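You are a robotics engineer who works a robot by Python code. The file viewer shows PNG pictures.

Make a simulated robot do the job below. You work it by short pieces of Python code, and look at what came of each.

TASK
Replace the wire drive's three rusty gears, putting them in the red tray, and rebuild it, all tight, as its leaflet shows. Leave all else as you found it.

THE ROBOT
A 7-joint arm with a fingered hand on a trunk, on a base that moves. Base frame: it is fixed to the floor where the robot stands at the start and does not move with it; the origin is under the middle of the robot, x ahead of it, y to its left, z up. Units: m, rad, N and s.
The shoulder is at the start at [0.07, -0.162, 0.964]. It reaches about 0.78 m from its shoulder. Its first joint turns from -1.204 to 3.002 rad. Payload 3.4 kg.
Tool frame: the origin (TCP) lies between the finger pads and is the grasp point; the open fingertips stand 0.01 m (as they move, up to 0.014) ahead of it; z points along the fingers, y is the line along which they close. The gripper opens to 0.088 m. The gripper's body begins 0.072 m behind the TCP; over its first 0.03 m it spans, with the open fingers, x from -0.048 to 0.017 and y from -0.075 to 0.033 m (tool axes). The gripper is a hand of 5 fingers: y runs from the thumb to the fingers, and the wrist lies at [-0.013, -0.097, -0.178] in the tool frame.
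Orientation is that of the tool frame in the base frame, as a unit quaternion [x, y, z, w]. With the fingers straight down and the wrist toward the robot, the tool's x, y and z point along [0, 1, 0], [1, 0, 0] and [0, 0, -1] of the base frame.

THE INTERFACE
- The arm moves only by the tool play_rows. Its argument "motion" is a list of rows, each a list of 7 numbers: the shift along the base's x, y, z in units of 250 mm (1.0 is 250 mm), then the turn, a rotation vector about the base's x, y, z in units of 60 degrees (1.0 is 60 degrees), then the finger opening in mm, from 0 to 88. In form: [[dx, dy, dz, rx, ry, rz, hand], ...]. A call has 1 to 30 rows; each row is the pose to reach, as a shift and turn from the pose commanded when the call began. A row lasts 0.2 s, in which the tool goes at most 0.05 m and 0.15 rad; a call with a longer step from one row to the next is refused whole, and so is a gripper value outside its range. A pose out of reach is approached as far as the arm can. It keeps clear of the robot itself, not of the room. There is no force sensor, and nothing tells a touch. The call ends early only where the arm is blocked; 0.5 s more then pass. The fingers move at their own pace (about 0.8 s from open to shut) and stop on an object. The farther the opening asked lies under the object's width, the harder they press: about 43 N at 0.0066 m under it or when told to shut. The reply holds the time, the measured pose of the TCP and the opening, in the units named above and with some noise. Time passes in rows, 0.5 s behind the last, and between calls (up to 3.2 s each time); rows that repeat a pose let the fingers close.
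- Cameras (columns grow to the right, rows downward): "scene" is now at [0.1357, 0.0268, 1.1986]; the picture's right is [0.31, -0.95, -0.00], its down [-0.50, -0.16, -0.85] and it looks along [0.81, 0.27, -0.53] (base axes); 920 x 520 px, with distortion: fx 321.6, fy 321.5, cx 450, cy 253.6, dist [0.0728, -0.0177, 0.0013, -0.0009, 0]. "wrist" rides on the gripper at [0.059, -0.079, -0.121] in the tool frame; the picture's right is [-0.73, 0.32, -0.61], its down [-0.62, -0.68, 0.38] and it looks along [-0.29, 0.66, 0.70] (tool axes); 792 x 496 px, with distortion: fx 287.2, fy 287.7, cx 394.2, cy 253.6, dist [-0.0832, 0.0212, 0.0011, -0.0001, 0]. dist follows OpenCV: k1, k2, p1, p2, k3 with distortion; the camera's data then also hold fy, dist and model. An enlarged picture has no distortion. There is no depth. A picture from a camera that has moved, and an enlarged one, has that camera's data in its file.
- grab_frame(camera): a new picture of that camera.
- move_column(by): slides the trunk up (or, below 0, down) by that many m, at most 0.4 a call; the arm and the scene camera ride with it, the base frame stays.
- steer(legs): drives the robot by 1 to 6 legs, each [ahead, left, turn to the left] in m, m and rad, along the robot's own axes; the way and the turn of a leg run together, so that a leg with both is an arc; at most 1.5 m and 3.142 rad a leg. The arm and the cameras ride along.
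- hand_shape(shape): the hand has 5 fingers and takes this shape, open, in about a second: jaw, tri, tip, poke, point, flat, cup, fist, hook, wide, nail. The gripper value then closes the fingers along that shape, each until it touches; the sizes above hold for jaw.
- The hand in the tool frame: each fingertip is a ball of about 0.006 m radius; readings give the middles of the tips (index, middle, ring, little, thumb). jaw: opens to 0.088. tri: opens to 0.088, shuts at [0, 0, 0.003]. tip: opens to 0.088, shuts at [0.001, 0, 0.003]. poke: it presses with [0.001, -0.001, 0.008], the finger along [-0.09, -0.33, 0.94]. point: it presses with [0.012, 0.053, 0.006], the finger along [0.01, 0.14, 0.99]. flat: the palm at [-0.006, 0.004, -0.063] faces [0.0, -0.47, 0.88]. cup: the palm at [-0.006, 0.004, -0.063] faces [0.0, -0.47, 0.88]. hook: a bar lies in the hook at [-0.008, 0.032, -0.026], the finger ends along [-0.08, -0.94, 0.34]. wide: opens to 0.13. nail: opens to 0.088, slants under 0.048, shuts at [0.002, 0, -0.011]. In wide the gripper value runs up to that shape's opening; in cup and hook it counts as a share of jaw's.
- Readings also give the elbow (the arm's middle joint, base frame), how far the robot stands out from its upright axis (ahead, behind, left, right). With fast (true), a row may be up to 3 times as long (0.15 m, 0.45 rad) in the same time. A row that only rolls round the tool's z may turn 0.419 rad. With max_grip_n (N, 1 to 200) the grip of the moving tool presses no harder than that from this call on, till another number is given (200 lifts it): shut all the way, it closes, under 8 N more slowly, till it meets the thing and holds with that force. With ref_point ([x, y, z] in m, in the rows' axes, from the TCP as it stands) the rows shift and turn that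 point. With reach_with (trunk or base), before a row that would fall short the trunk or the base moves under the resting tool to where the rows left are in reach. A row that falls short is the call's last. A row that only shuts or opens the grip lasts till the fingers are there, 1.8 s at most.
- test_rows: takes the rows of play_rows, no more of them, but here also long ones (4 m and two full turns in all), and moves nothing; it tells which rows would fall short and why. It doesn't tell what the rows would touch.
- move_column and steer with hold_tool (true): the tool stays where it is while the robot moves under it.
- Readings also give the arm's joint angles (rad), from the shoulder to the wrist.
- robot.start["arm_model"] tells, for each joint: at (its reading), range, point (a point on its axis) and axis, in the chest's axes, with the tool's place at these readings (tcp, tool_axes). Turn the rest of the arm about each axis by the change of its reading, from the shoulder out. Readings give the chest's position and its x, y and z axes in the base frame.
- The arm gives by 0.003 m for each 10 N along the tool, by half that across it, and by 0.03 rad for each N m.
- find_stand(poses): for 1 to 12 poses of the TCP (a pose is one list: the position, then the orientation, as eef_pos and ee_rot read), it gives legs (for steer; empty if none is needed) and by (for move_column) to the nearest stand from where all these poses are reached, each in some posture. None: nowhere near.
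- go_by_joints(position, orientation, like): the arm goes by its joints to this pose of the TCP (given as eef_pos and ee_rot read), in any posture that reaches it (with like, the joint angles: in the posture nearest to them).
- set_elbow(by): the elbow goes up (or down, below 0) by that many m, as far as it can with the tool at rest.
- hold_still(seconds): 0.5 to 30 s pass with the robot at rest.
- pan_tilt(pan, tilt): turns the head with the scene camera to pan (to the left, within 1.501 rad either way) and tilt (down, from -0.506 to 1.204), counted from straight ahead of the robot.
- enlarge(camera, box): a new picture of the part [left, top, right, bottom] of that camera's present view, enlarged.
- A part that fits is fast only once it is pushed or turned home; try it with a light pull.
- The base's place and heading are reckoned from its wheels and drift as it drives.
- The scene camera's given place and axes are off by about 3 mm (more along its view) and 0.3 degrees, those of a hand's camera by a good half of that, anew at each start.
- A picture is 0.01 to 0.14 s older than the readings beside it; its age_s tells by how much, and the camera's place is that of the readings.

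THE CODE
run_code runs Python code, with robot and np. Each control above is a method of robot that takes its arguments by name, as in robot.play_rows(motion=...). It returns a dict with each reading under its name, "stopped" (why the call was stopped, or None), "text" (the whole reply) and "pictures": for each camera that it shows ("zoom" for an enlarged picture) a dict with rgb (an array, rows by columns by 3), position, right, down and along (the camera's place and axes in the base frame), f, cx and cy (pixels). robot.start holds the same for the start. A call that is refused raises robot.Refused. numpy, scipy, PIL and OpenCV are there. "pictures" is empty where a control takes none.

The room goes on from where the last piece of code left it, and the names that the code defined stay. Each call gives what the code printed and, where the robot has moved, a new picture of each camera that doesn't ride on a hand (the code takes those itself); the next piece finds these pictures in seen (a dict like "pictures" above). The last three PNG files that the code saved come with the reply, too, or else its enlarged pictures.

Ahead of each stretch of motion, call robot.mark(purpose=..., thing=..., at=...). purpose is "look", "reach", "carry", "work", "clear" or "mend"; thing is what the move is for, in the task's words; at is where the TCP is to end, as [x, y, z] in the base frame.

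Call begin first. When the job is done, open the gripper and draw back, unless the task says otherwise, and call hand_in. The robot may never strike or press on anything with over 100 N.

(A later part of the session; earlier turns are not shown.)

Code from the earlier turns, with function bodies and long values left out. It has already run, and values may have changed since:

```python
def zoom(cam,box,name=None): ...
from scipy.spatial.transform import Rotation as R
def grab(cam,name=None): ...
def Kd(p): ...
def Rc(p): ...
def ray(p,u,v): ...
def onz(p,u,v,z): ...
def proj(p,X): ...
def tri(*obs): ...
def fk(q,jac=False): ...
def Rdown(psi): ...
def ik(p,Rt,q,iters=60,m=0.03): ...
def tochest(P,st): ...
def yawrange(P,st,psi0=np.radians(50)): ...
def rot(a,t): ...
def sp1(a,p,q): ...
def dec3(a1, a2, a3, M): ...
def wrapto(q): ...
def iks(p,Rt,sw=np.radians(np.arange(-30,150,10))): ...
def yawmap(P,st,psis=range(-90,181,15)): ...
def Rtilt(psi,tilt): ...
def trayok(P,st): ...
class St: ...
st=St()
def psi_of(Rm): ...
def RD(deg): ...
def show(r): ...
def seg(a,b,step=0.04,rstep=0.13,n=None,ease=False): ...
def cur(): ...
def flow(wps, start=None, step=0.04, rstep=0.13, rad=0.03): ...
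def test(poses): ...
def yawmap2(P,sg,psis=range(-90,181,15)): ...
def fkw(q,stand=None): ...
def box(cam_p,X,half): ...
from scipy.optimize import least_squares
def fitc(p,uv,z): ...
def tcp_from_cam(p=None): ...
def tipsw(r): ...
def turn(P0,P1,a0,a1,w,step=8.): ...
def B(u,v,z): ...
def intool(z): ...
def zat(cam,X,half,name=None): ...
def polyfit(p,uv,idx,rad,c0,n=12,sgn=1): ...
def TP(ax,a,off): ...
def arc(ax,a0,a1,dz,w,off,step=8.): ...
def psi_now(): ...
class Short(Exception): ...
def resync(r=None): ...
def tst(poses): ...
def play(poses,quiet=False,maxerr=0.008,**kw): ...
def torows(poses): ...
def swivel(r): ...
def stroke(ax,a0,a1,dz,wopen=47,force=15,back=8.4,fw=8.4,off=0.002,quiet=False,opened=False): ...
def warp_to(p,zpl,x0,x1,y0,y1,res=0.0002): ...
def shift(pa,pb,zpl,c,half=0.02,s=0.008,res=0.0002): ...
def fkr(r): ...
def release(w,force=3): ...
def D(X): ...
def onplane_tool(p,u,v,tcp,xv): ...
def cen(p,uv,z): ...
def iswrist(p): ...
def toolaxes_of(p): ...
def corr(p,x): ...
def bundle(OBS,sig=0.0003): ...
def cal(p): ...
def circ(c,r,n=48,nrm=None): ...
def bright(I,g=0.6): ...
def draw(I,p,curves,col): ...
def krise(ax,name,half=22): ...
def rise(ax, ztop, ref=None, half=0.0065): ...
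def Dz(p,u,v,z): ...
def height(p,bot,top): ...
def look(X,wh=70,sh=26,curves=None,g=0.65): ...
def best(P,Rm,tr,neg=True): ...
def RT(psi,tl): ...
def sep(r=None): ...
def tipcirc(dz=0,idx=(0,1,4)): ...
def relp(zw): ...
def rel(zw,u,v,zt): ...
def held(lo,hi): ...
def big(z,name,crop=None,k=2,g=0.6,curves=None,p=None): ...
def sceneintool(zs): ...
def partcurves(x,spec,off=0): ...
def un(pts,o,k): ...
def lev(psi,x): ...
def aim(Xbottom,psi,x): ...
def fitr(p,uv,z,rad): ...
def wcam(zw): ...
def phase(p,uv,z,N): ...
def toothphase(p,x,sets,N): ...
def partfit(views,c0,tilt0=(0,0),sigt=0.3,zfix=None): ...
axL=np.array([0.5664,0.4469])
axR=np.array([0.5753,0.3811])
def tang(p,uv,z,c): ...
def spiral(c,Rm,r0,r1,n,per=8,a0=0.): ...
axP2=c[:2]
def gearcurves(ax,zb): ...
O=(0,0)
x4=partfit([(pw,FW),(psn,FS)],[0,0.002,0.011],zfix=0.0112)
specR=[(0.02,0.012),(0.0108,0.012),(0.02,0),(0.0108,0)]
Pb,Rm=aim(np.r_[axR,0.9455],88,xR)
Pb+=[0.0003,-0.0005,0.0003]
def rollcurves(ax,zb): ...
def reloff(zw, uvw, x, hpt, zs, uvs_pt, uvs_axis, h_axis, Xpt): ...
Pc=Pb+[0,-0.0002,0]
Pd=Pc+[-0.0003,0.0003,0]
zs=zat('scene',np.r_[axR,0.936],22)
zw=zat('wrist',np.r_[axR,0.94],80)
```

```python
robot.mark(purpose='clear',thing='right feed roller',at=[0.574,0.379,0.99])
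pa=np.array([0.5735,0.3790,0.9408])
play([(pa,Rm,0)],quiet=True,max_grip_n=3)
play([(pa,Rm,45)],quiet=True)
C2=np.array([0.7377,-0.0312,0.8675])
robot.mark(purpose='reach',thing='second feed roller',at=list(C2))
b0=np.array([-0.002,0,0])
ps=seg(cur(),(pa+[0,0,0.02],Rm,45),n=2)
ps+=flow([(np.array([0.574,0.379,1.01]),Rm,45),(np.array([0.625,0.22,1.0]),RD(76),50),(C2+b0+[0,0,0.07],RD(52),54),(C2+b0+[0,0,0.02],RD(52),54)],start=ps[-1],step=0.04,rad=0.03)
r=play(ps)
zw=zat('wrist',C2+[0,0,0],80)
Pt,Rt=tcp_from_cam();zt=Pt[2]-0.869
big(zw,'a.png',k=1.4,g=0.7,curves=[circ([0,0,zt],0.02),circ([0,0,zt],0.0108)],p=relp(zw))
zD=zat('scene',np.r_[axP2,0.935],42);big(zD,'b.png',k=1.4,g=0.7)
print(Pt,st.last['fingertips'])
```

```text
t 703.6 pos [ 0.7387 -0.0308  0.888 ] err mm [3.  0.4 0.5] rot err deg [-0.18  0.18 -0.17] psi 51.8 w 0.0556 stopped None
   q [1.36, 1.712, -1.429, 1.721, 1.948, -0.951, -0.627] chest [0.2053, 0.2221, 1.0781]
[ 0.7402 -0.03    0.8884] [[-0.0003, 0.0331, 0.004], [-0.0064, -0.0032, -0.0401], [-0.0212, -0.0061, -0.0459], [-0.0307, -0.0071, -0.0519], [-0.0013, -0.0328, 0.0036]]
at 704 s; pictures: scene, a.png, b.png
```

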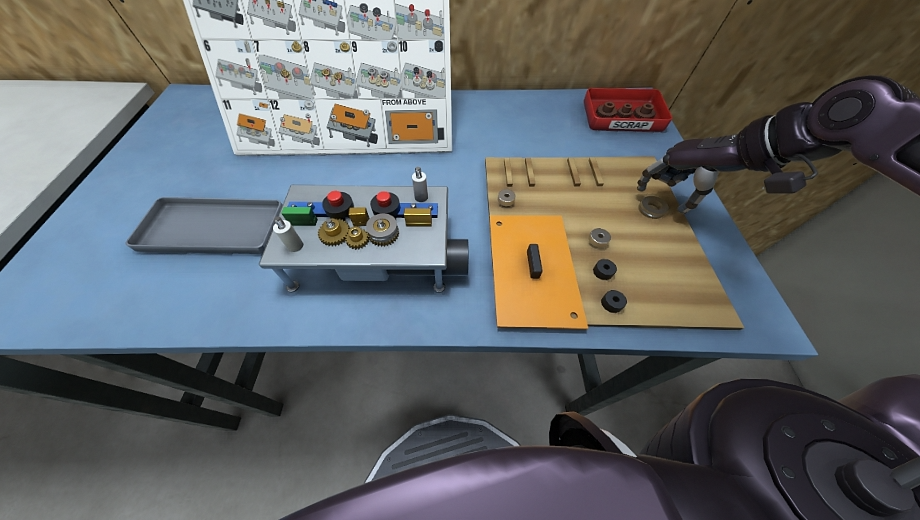

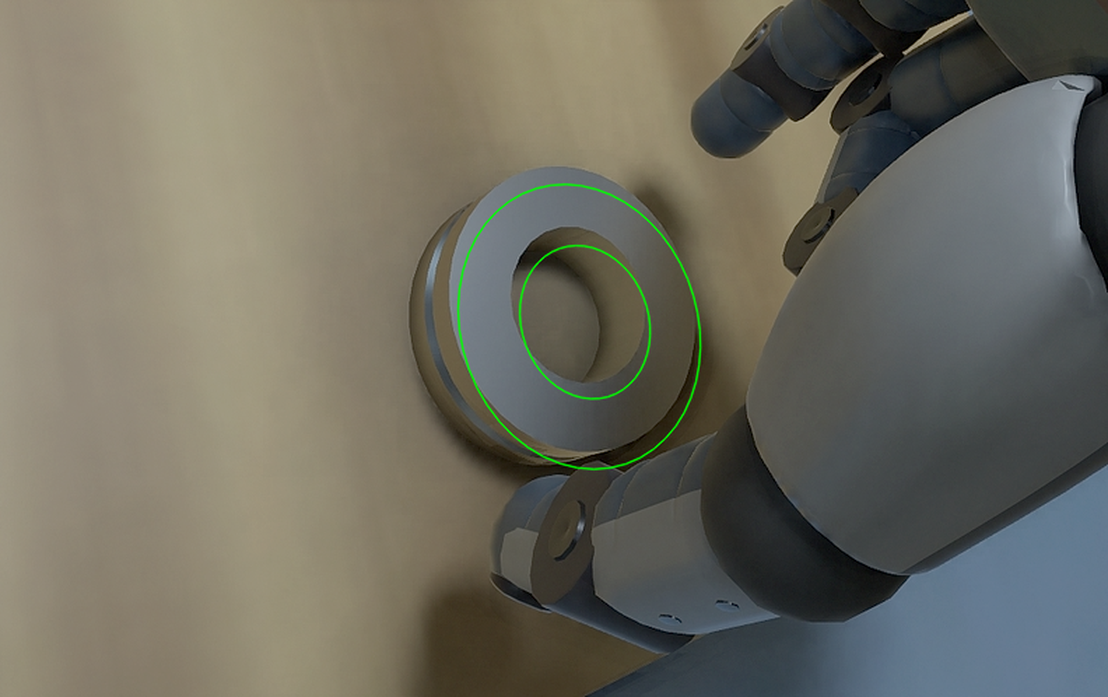

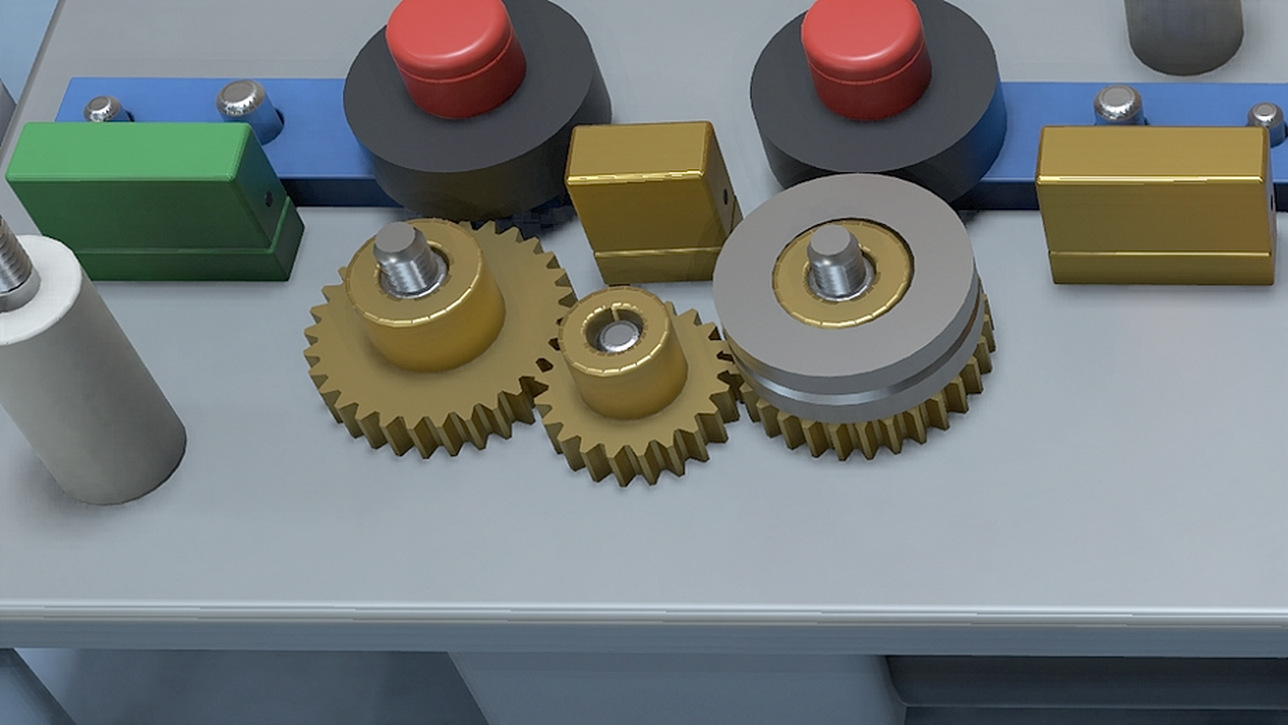

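```python
pw=relp(zw)
ring=un([(449,285),(462,225),(495,185),(555,166),(620,185),(672,245),(696,330),(675,405),(640,438),(590,451),(520,430),(470,365)],(0,0),1.4)
bore=un([(512,285),(527,247),(570,227),(615,247),(645,310),(630,365),(588,382),(535,358)],(0,0),1.4)
for z_ in (zt-0.002,zt,zt+0.002): print(round(z_,4),np.round(fitc(pw,ring,z_)[0]*1e3,2),np.round(fitc(pw,bore,z_)[0]*1e3,2))
c=fitc(pw,ring,0.0185)[0];d=Rt@np.r_[c[0],c[1]-0.0005,0];print(d*1e3)
Pg=np.r_[st.P[:2]+d[:2]+[0.0008,0],0.8672]
robot.mark(purpose='reach',thing='second feed roller',at=list(Pg))
r=play([(Pg+[0,0,0.009],RD(52),52),(Pg+[0,0,0.002],RD(52),52),(Pg,RD(52),52)])
zw=zat('wrist',Pg+[0,0,0],80)
Pt,Rt=tcp_from_cam()
big(zw,'a.png',k=1.4,g=0.7,curves=[circ([0,0,-0.0012],0.02),circ([0,0,-0.0012],0.0108)],p=relp(zw))
print(Pt,st.last['fingertips'])
```

```text
0.0174 [ 2.93  0.47 19.97] [ 2.81  0.35 10.93]
0.0194 [ 2.11  1.64 20.26] [ 1.99  1.52 11.09]
0.0214 [ 1.29  2.81 20.55] [ 1.17  2.69 11.24]
[-1.582   2.0064 -0.0065]
t 704.6 pos [ 0.7358 -0.0282  0.8692] err mm [0.9 1.  2. ] rot err deg [-0.07  0.15 -0.17] psi 51.8 w 0.0515 stopped None
   q [1.328, 1.712, -1.471, 1.733, 1.953, -0.878, -0.646] chest [0.2048, 0.2221, 1.0782]
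[ 0.7367 -0.0283  0.8688] [[-0.0005, 0.031, 0.0027], [-0.0071, -0.0027, -0.0392], [-0.0212, -0.0061, -0.0459], [-0.0308, -0.0073, -0.0521], [0.0, -0.0316, 0.0037]]
at 705 s; pictures: scene, a.png
```

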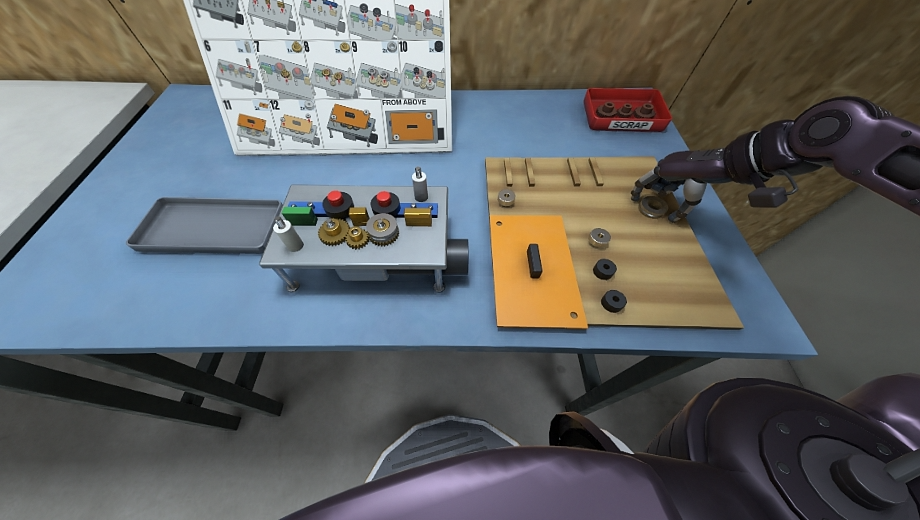

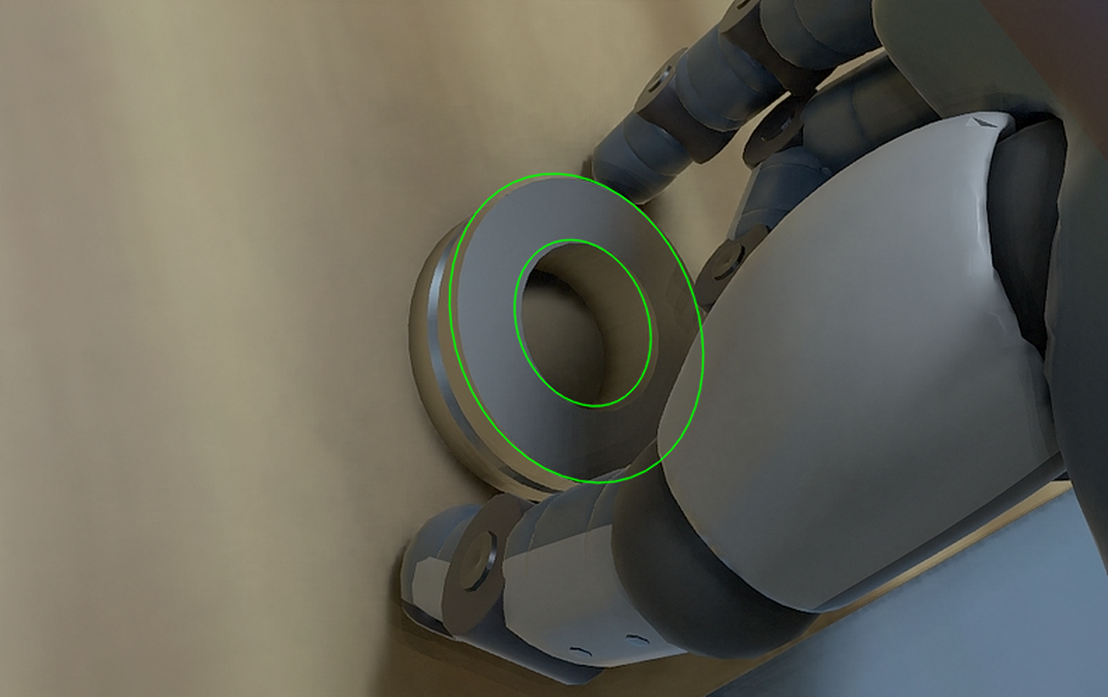

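```python
r=play([(Pg,RD(52),0)],max_grip_n=14);print(st.last['fingertips'])
if held(41,49.5):
    robot.mark(purpose='carry',thing='second feed roller to the left gear',at=[axL[0],axL[1],0.9415])
    Pab=np.r_[axL,0.970]-[0.0013,0.0005,0]-0.0012*np.array([np.cos(0.9),np.sin(0.9),0])
    w0=(Pg+[0,0,0.012],RD(52),0)
    ps=seg(cur(),w0,n=2)
    ps+=flow([(Pg+[-0.008,0.012,0.075],RD(52),0),(np.array([0.59,0.29,1.003]),RD(51.5),0),(Pab+[0,0,0.028],RD(51.2),0),(Pab+[0,0,0.004],RD(51.2),0)],start=w0,step=0.035,rad=0.04)+[(Pab,RD(51.2),0)]
    r=play(ps);held(41,49)
    zw=zat('wrist',np.r_[axL,0.958],70);big(zw,'a.png',k=1.6,g=0.7)
    zs=zat('scene',np.r_[axL,0.955],24);big(zs,'b.png',k=1.4,g=0.7)
    print(tcp_from_cam()[0],st.P,st.last['fingertips'])
```

```text
t 705.6 pos [ 0.7363 -0.0276  0.869 ] err mm [1.4 1.6 1.8] rot err deg [-0.11  0.04 -0.17] psi 51.8 w 0.039 stopped None
   q [1.328, 1.712, -1.471, 1.733, 1.955, -0.876, -0.646] chest [0.2048, 0.2225, 1.0782]
[[-0.0008, 0.0271, 0.0044], [-0.0071, -0.0027, -0.0392], [-0.0212, -0.0061, -0.0459], [-0.0308, -0.0073, -0.0521], [-0.001, -0.0257, 0.0029]]
span 52.8
at 706 s; pictures: scene
```

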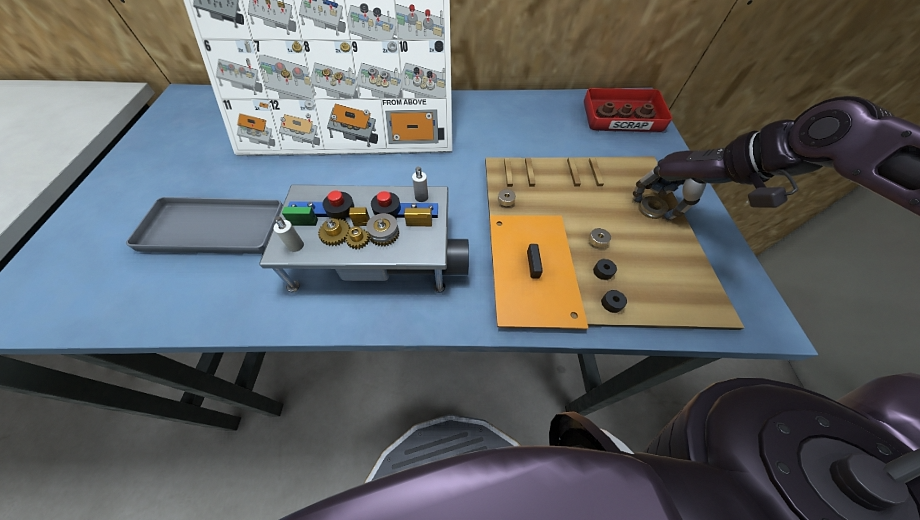

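```python
robot.mark(purpose='carry',thing='second feed roller to the left gear',at=[axL[0],axL[1],0.9415])
w0=(Pg+[0,0,0.012],RD(52),0)
r=play([(Pg+[0,0,0.002],RD(52),0),(Pg+[0,0,0.006],RD(52),0),w0]);print(st.last['fingertips'])
if held(41,49.5):
    Pab=np.r_[axL,0.970]-[0.0013,0.0005,0]-0.0012*np.array([np.cos(0.9),np.sin(0.9),0])
    ps=flow([(Pg+[-0.008,0.012,0.075],RD(52),0),(np.array([0.59,0.29,1.003]),RD(51.5),0),(Pab+[0,0,0.028],RD(51.2),0),(Pab+[0,0,0.004],RD(51.2),0)],start=w0,step=0.035,rad=0.04)+[(Pab,RD(51.2),0)]
    r=play(ps);held(41,49)
    zw=zat('wrist',np.r_[axL,0.958],70);big(zw,'a.png',k=1.6,g=0.7)
    zs=zat('scene',np.r_[axL,0.955],24);big(zs,'b.png',k=1.4,g=0.7)
    print(tcp_from_cam()[0],st.P,st.last['fingertips'])
```

```text
t 706.7 pos [ 0.7366 -0.028   0.8797] err mm [1.7 1.2 0.5] rot err deg [-0.14  0.29 -0.07] psi 51.9 w 0.0323 stopped None
   q [1.339, 1.716, -1.44, 1.733, 1.948, -0.918, -0.628] chest [0.2054, 0.222, 1.0781]
[[0.0001, 0.0231, 0.003], [-0.007, -0.0031, -0.0443], [-0.0209, -0.0064, -0.0496], [-0.0302, -0.0052, -0.0544], [-0.0008, -0.0229, 0.0019]]
span 46.0
t 711.7 pos [0.5667 0.4466 0.97  ] err mm [2.3 1.1 0. ] rot err deg [0.08 0.22 0.01] psi 51.2 w 0.0316 stopped None
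   q [1.984, 0.38, -1.749, 2.143, 1.239, -1.171, 1.4] chest [0.2067, 0.2245, 1.0808]
span 46.4
[0.5668 0.4468 0.9704] [0.5644 0.4455 0.97  ] [[0.0001, 0.0231, 0.003], [-0.0073, -0.0013, -0.0491], [-0.0218, -0.0037, -0.0546], [-0.0314, -0.0035, -0.0604], [0.0015, -0.0233, 0.0029]]
at 712 s; pictures: scene, a.png, b.png
```

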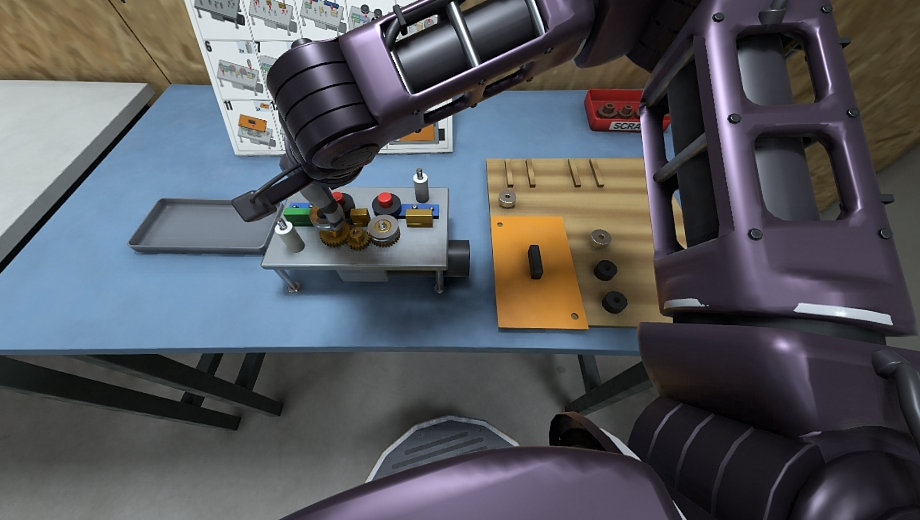

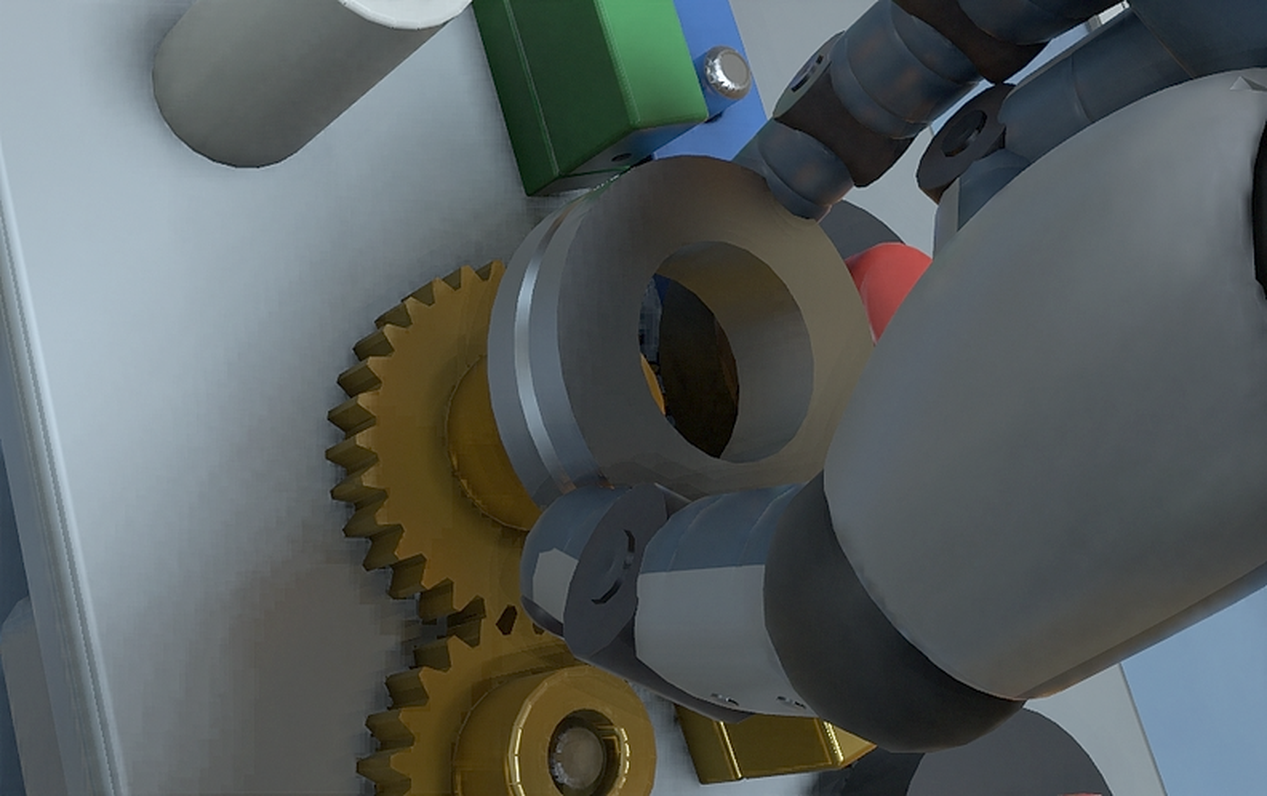

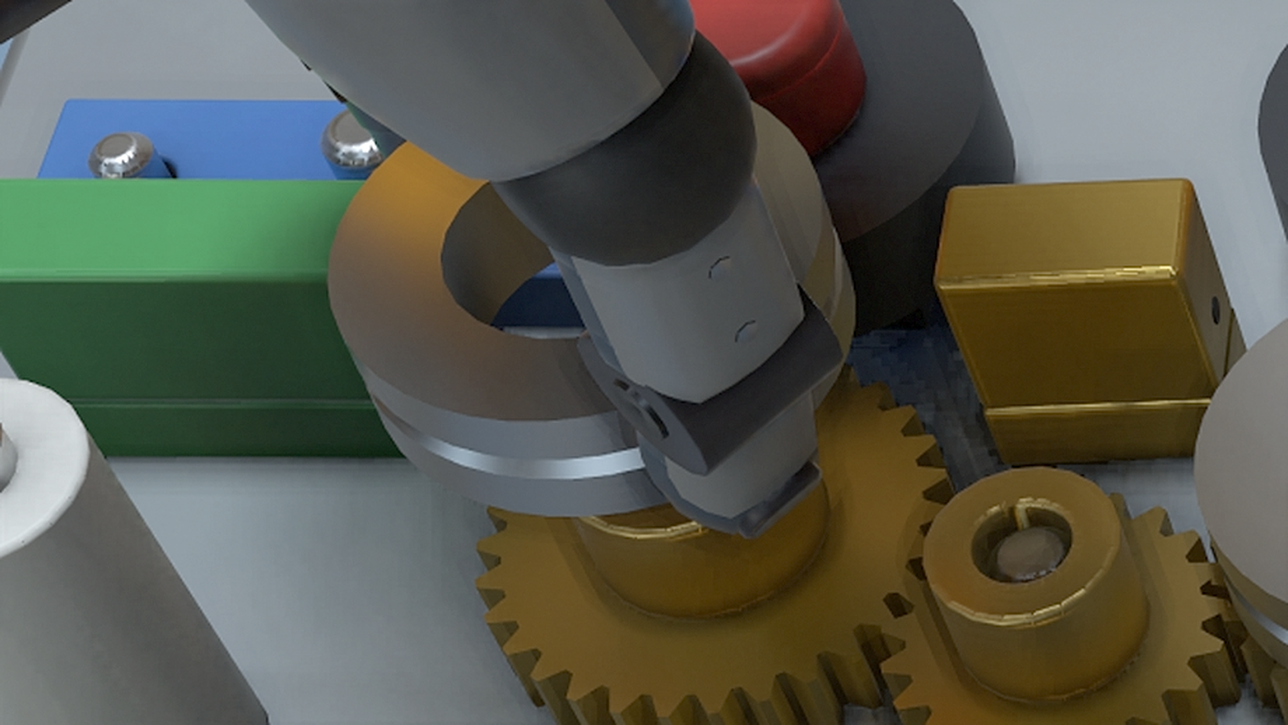

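```python
FW=[(0.02,0.012,un([(557,310),(565,255),(590,205),(630,168),(680,155),(730,161),(760,175),(825,228),(860,295),(872,335),(566,390),(585,445),(607,482)],O,1.6)),
(0.0108,0.012,un([(639,335),(645,290),(665,258),(710,241),(750,252),(790,292),(812,355),(808,415),(785,450),(742,463),(705,452),(665,412),(647,375)],O,1.6)),
(0.02,0,un([(487,345),(493,295),(510,255),(490,400),(505,450),(528,495)],O,1.6)),
(0.0108,0,un([(660,274),(695,292),(722,328),(738,385),(734,430),(722,455)],O,1.6))]
FS=[(0.02,0.012,un([(328,275),(340,222),(370,176),(405,143),(345,335),(385,382),(440,410),(520,422),(600,414),(760,105),(800,145),(820,190)],O,1.4)),
(0.0108,0.012,un([(441,258),(452,220),(485,186),(455,297),(490,325),(540,337),(578,335)],O,1.4)),
(0.02,0,un([(385,425),(425,475),(490,506),(570,516),(650,506),(856,300),(850,350)],O,1.4)),
(0.0108,0,un([(495,322),(520,285),(552,264)],O,1.4))]
pw=relp(zw);psn=sceneintool(zs)
x1=partfit([(pw,FW)],[0,0.002,0.011])
x2=partfit([(psn,FS)],[0,0.002,0.011])
x3=partfit([(pw,FW),(psn,FS)],[0,0.002,0.011])
x4=partfit([(pw,FW),(psn,FS)],[0,0.002,0.011],zfix=0.0112)
big(zw,'a.png',k=1.6,g=0.7,curves=partcurves(x3,specR),p=pw);big(zs,'b.png',k=1.4,g=0.7,curves=partcurves(x3,specR,x3[5:8]),p=psn)
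print([j['range'] for j in robot.start['arm_model']['joints']] if 'joints' in robot.start['arm_model'] else robot.start['arm_model'])
```

```text
bottom mm [ 0.6 -0.6  9.8] tilt deg [0.3 2.5] offs [] scale 1.0 rms 0.74
bottom mm [ 0.6 -1.4 12.1] tilt deg [-0.1  2.1] offs [] scale 1.0 rms 0.65
bottom mm [ 0.4 -0.4 10.1] tilt deg [0.  2.3] offs [ 0.3 -1.2  1.8] scale 1.0 rms 0.78
bottom mm [-0.   0.3 11.2] tilt deg [0.  2.3] offs [ 0.3 -0.2  2.5] scale 1.006 rms 0.81
{'at': [2.62742, 0.33126, -1.78914, 1.81305, -1.20882, 1.40988, -1.73224], 'range': [[-1.15192, 2.96706], [-0.40143, 2.56563], [-2.56563, 2.56563], [0.03491, 2.51327], [-2.86234, 2.86234], [-1.41372, 1.41372], [-3.00197, 3.00197]], 'point': [[0.0696, -0.0942, 0.0001], [0.0696, -0.1607, 0.0002], [0.1127, -0.1908, 0.0765], [0.2231, -0.2346, 0.2595], [0.2569, -0.1559, 0.2807], [0.2966, 0.017, 0.2748], [0.3297, 0.017, 0.2308]], 'axis': [[0.0, -1.0, 0.001], [0.8708, -0.0005, -0.4916], [0.4648, -0.3245, 0.8238], [-0.8155, 0.2054, 0.541], [0.2232, 0.9742, -0.0334], [-0.7882, 0.1602, -0.5942], [0.6019, -0.0009, -0.7986]], 'slides': [False, False, False, False, False, False, False], 'tcp': [0.3934, 0.0294, 0.0969], 'tool_axes': [[0.0, 1.0, -0.001], [1.0, 0.0, 0.0001], [0.0001, -0.001, -1.0]]}
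at 712 s; pictures: a.png, b.png
```

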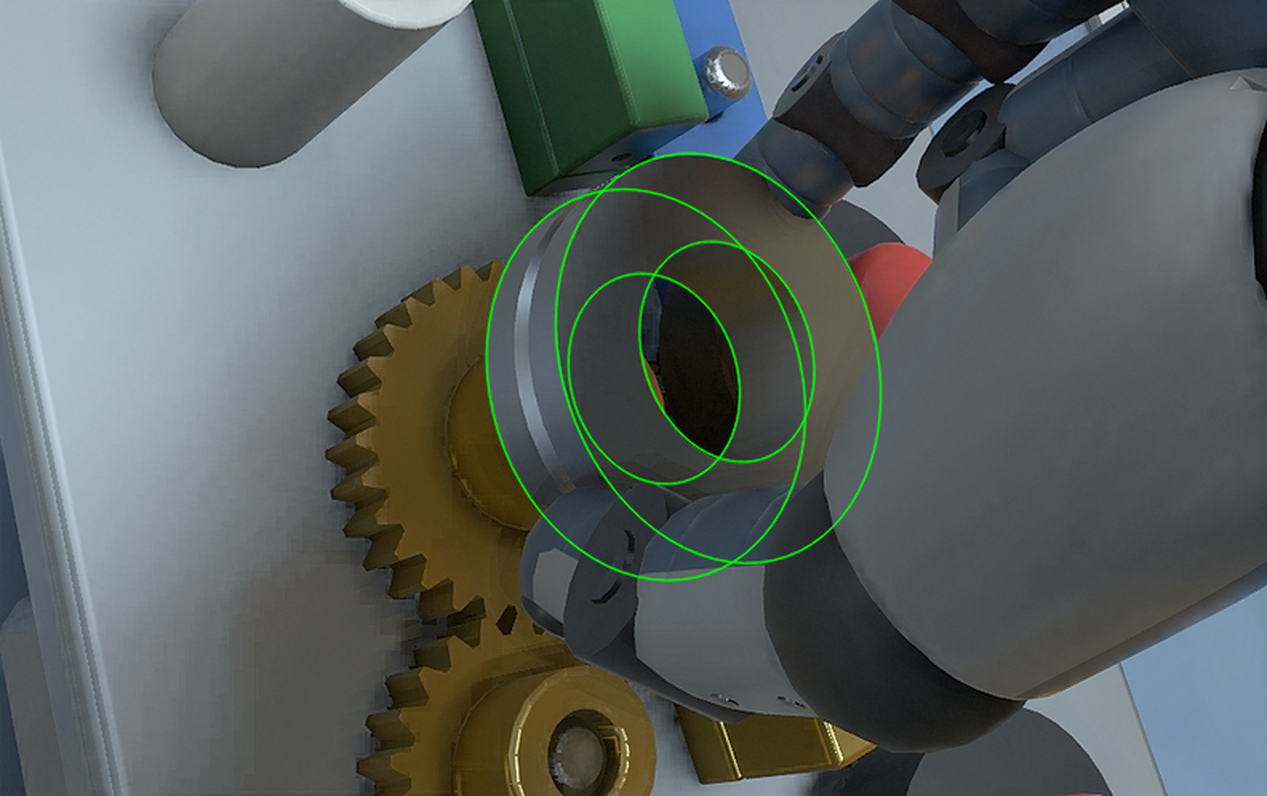

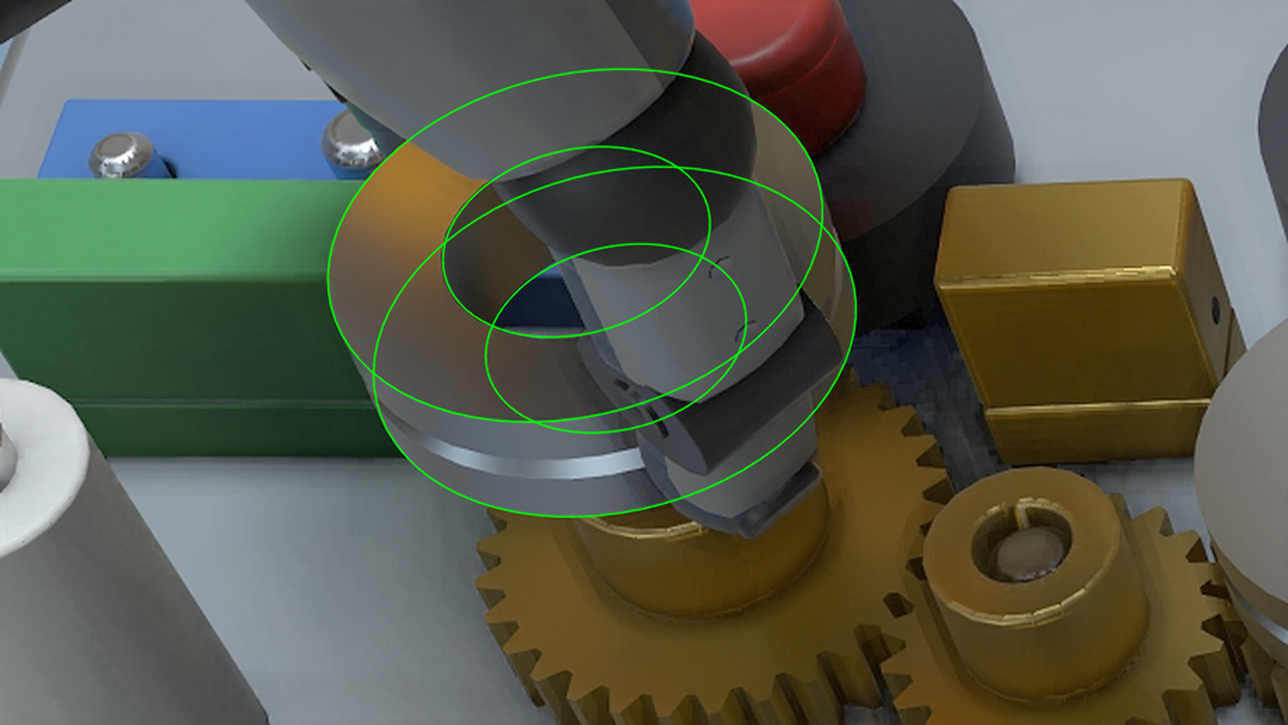

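```python
xR=x4.copy();xR[:3]=[0.0003,-0.0003,0.0108]
Pb,Rm=aim(np.r_[axL,0.9455],51.2,xR);Pb+=[-0.0004,-0.0005,0.0];print(Pb)
r=play(seg(cur(),(Pb+[0,0,0.003],Rm,0),n=2)+[(Pb,Rm,0)]);held(41,49)
zs=zat('scene',np.r_[axL,0.945],22);big(zs,'b.png',crop=(200,0,720,520),k=2.2,g=0.6,curves=rollcurves(axL,0.9455)+[circ(np.r_[axL,0.9295],0.0208)],p=cal(zs))
zw=zat('wrist',np.r_[axL,0.943],70);big(zw,'a.png',k=1.6,g=0.7,curves=partcurves(x4,specR),p=relp(zw))
print(tcp_from_cam()[0],st.P)
```

```text
[0.5648 0.4462 0.9553]
t 712.8 pos [0.5658 0.4465 0.9567] err mm [1.  0.3 1.4] rot err deg [ 0.14  0.27 -0.25] psi 51.0 w 0.0315 stopped None
   q [1.986, 0.347, -1.789, 2.15, 1.196, -1.183, 1.44] chest [0.2058, 0.2234, 1.0789]
span 44.7
[0.5671 0.4468 0.9561] [0.5648 0.4462 0.9553]
at 713 s; pictures: scene, b.png, a.png
```

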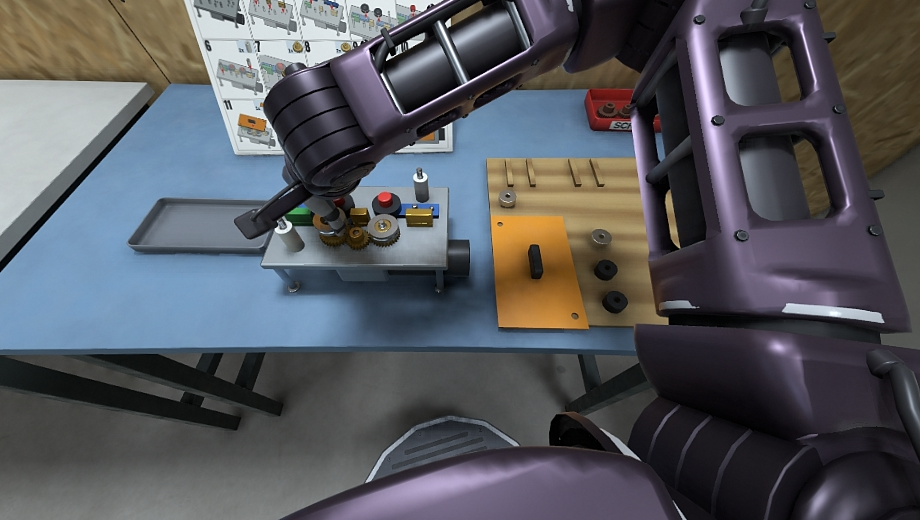

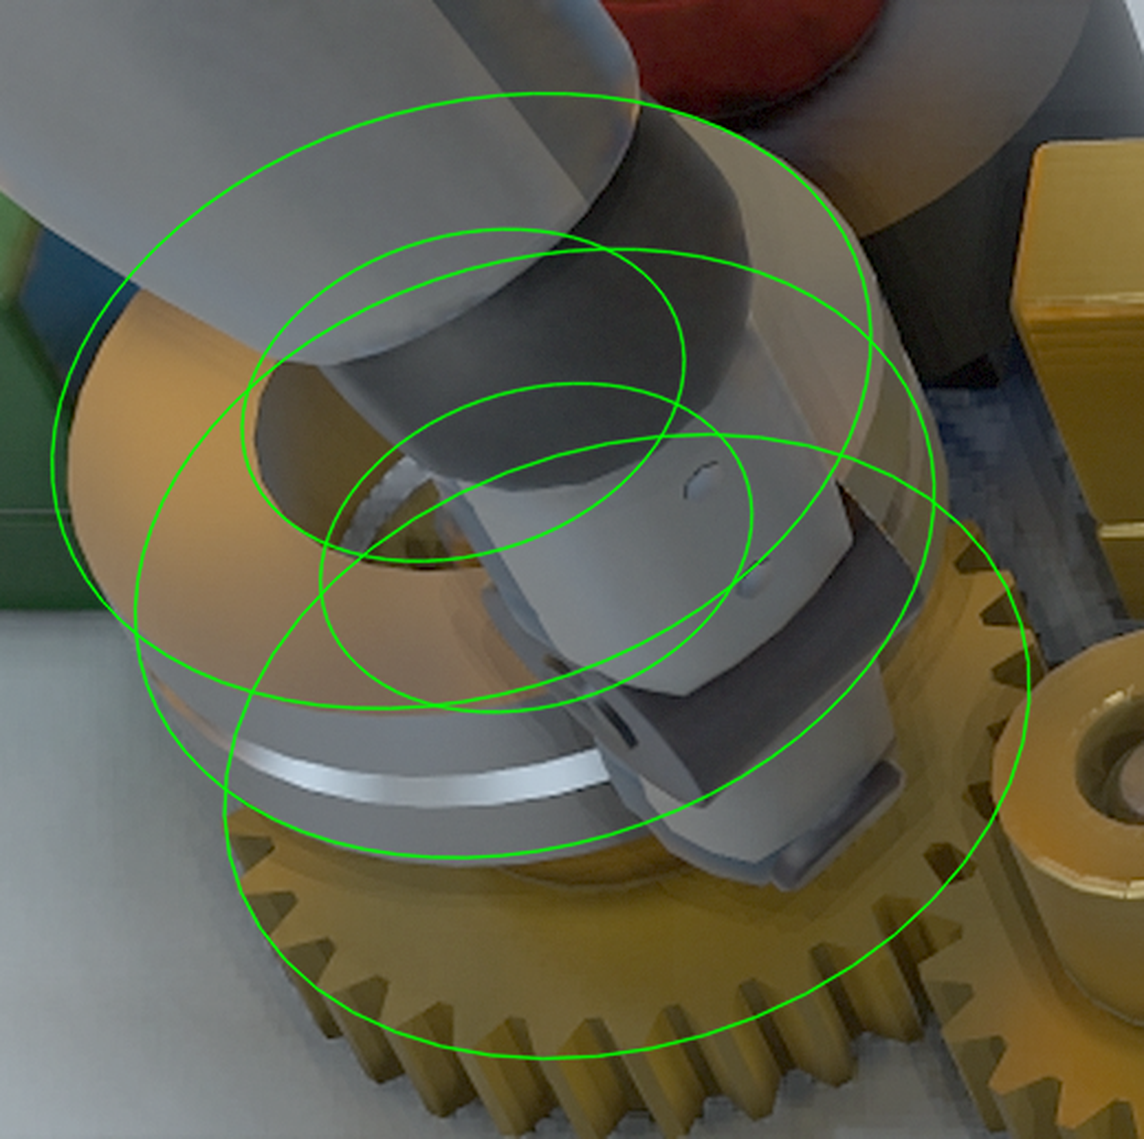

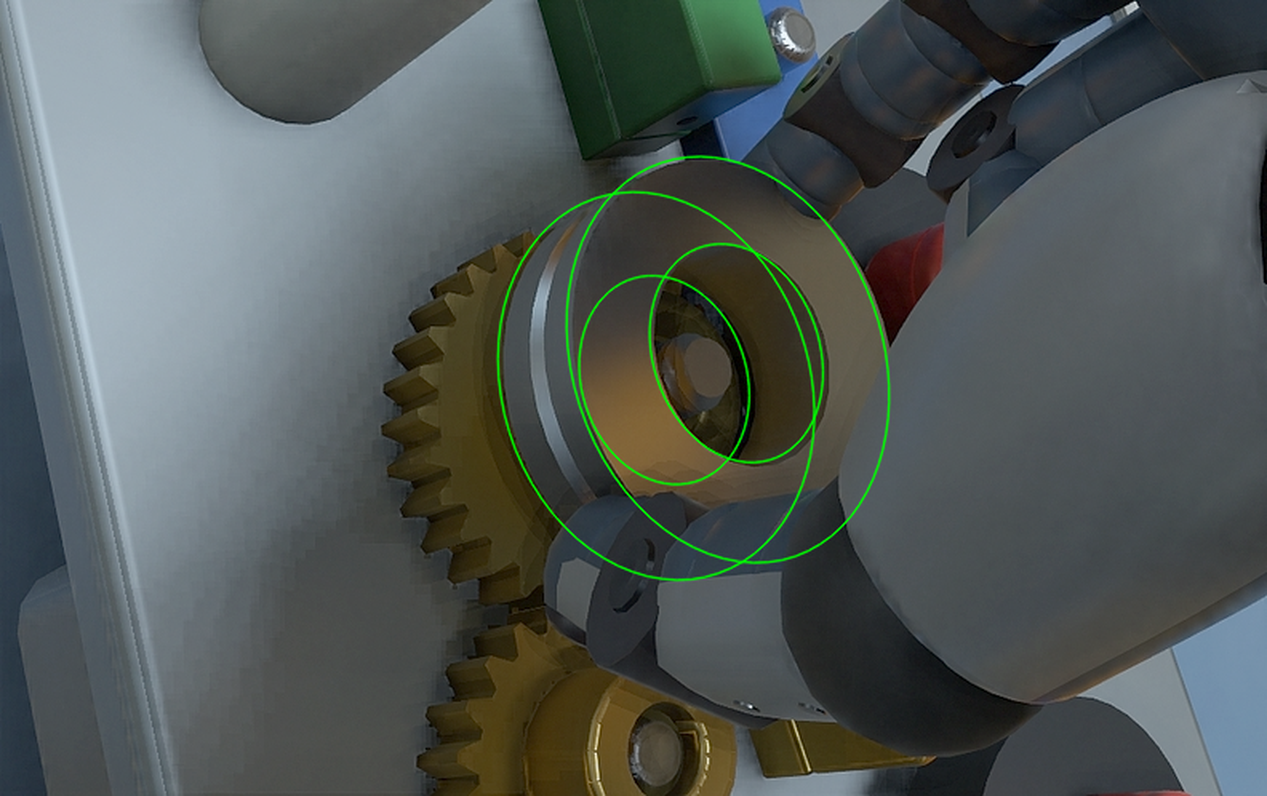

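```python
Pc=Pb+[0,0.0005,0];Pc[2]=0.9470
r=play(seg(cur(),(Pc,Rm,0),n=4));held(41,49)
zw=zat('wrist',np.r_[axL,0.943],70);big(zw,'a.png',k=1.6,g=0.7,curves=partcurves(x4,specR),p=relp(zw))
print(tcp_from_cam()[0],st.P,st.last['fingertips'])
```

```text
t 713.8 pos [0.5661 0.4472 0.9529] err mm [1.3 0.5 5.9] rot err deg [ 0.25  0.23 -0.35] psi 50.8 w 0.0318 stopped None
   q [1.976, 0.344, -1.794, 2.152, 1.18, -1.185, 1.45] chest [0.205, 0.225, 1.0792]
span 45.2
[0.5656 0.4478 0.9509] [0.5648 0.4467 0.947 ] [[0.0001, 0.0231, 0.003], [-0.0073, -0.0013, -0.0491], [-0.0218, -0.0037, -0.0546], [-0.0314, -0.0035, -0.0604], [0.0001, -0.0221, 0.0018]]
at 714 s; pictures: scene, a.png
```

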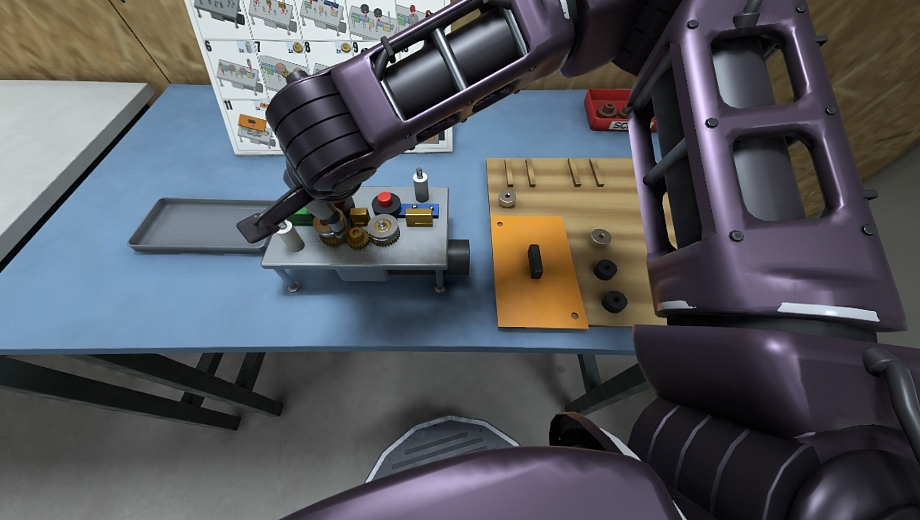

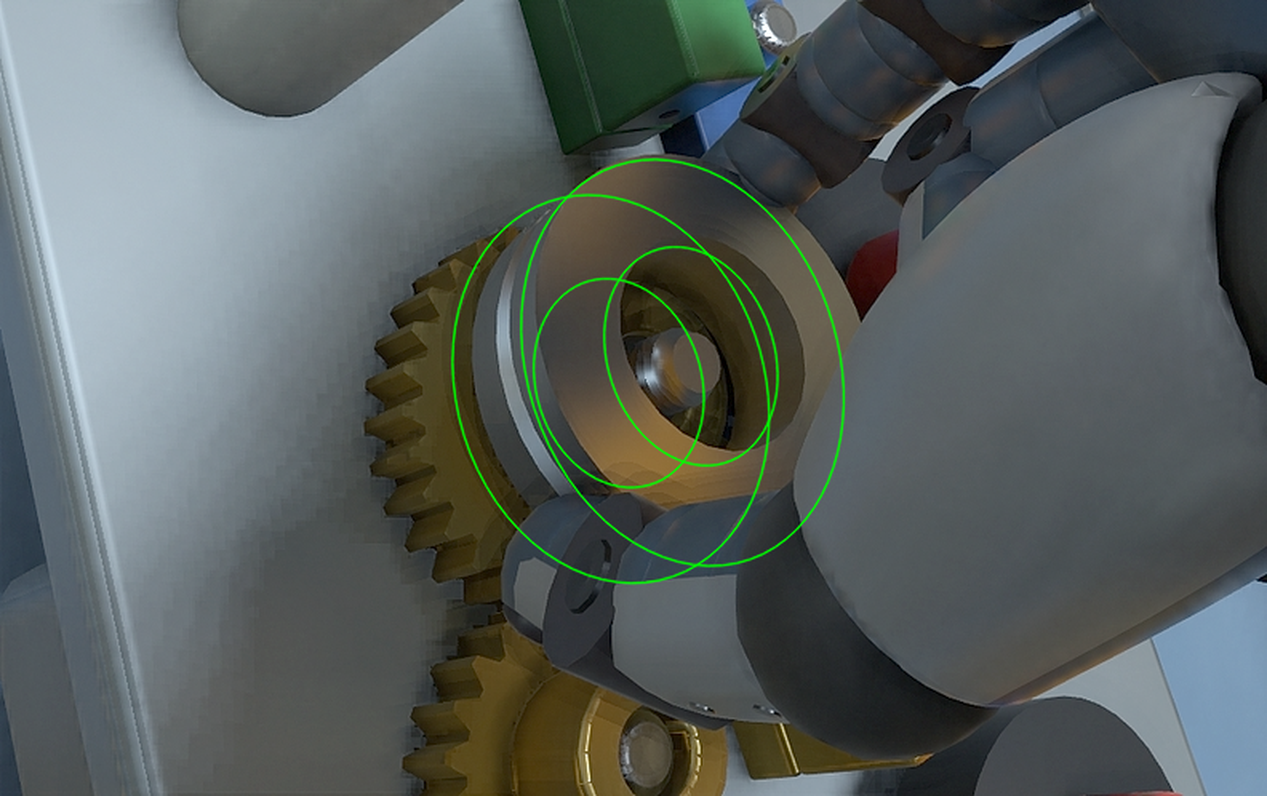

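```python
big(zw,'a.png',crop=(270,80,560,340),k=4,g=0.55)
zs=zat('scene',np.r_[axL,0.945],22);big(zs,'b.png',crop=(200,0,720,520),k=2.2,g=0.6)
```

```text
at 714 s; pictures: a.png, b.png
```

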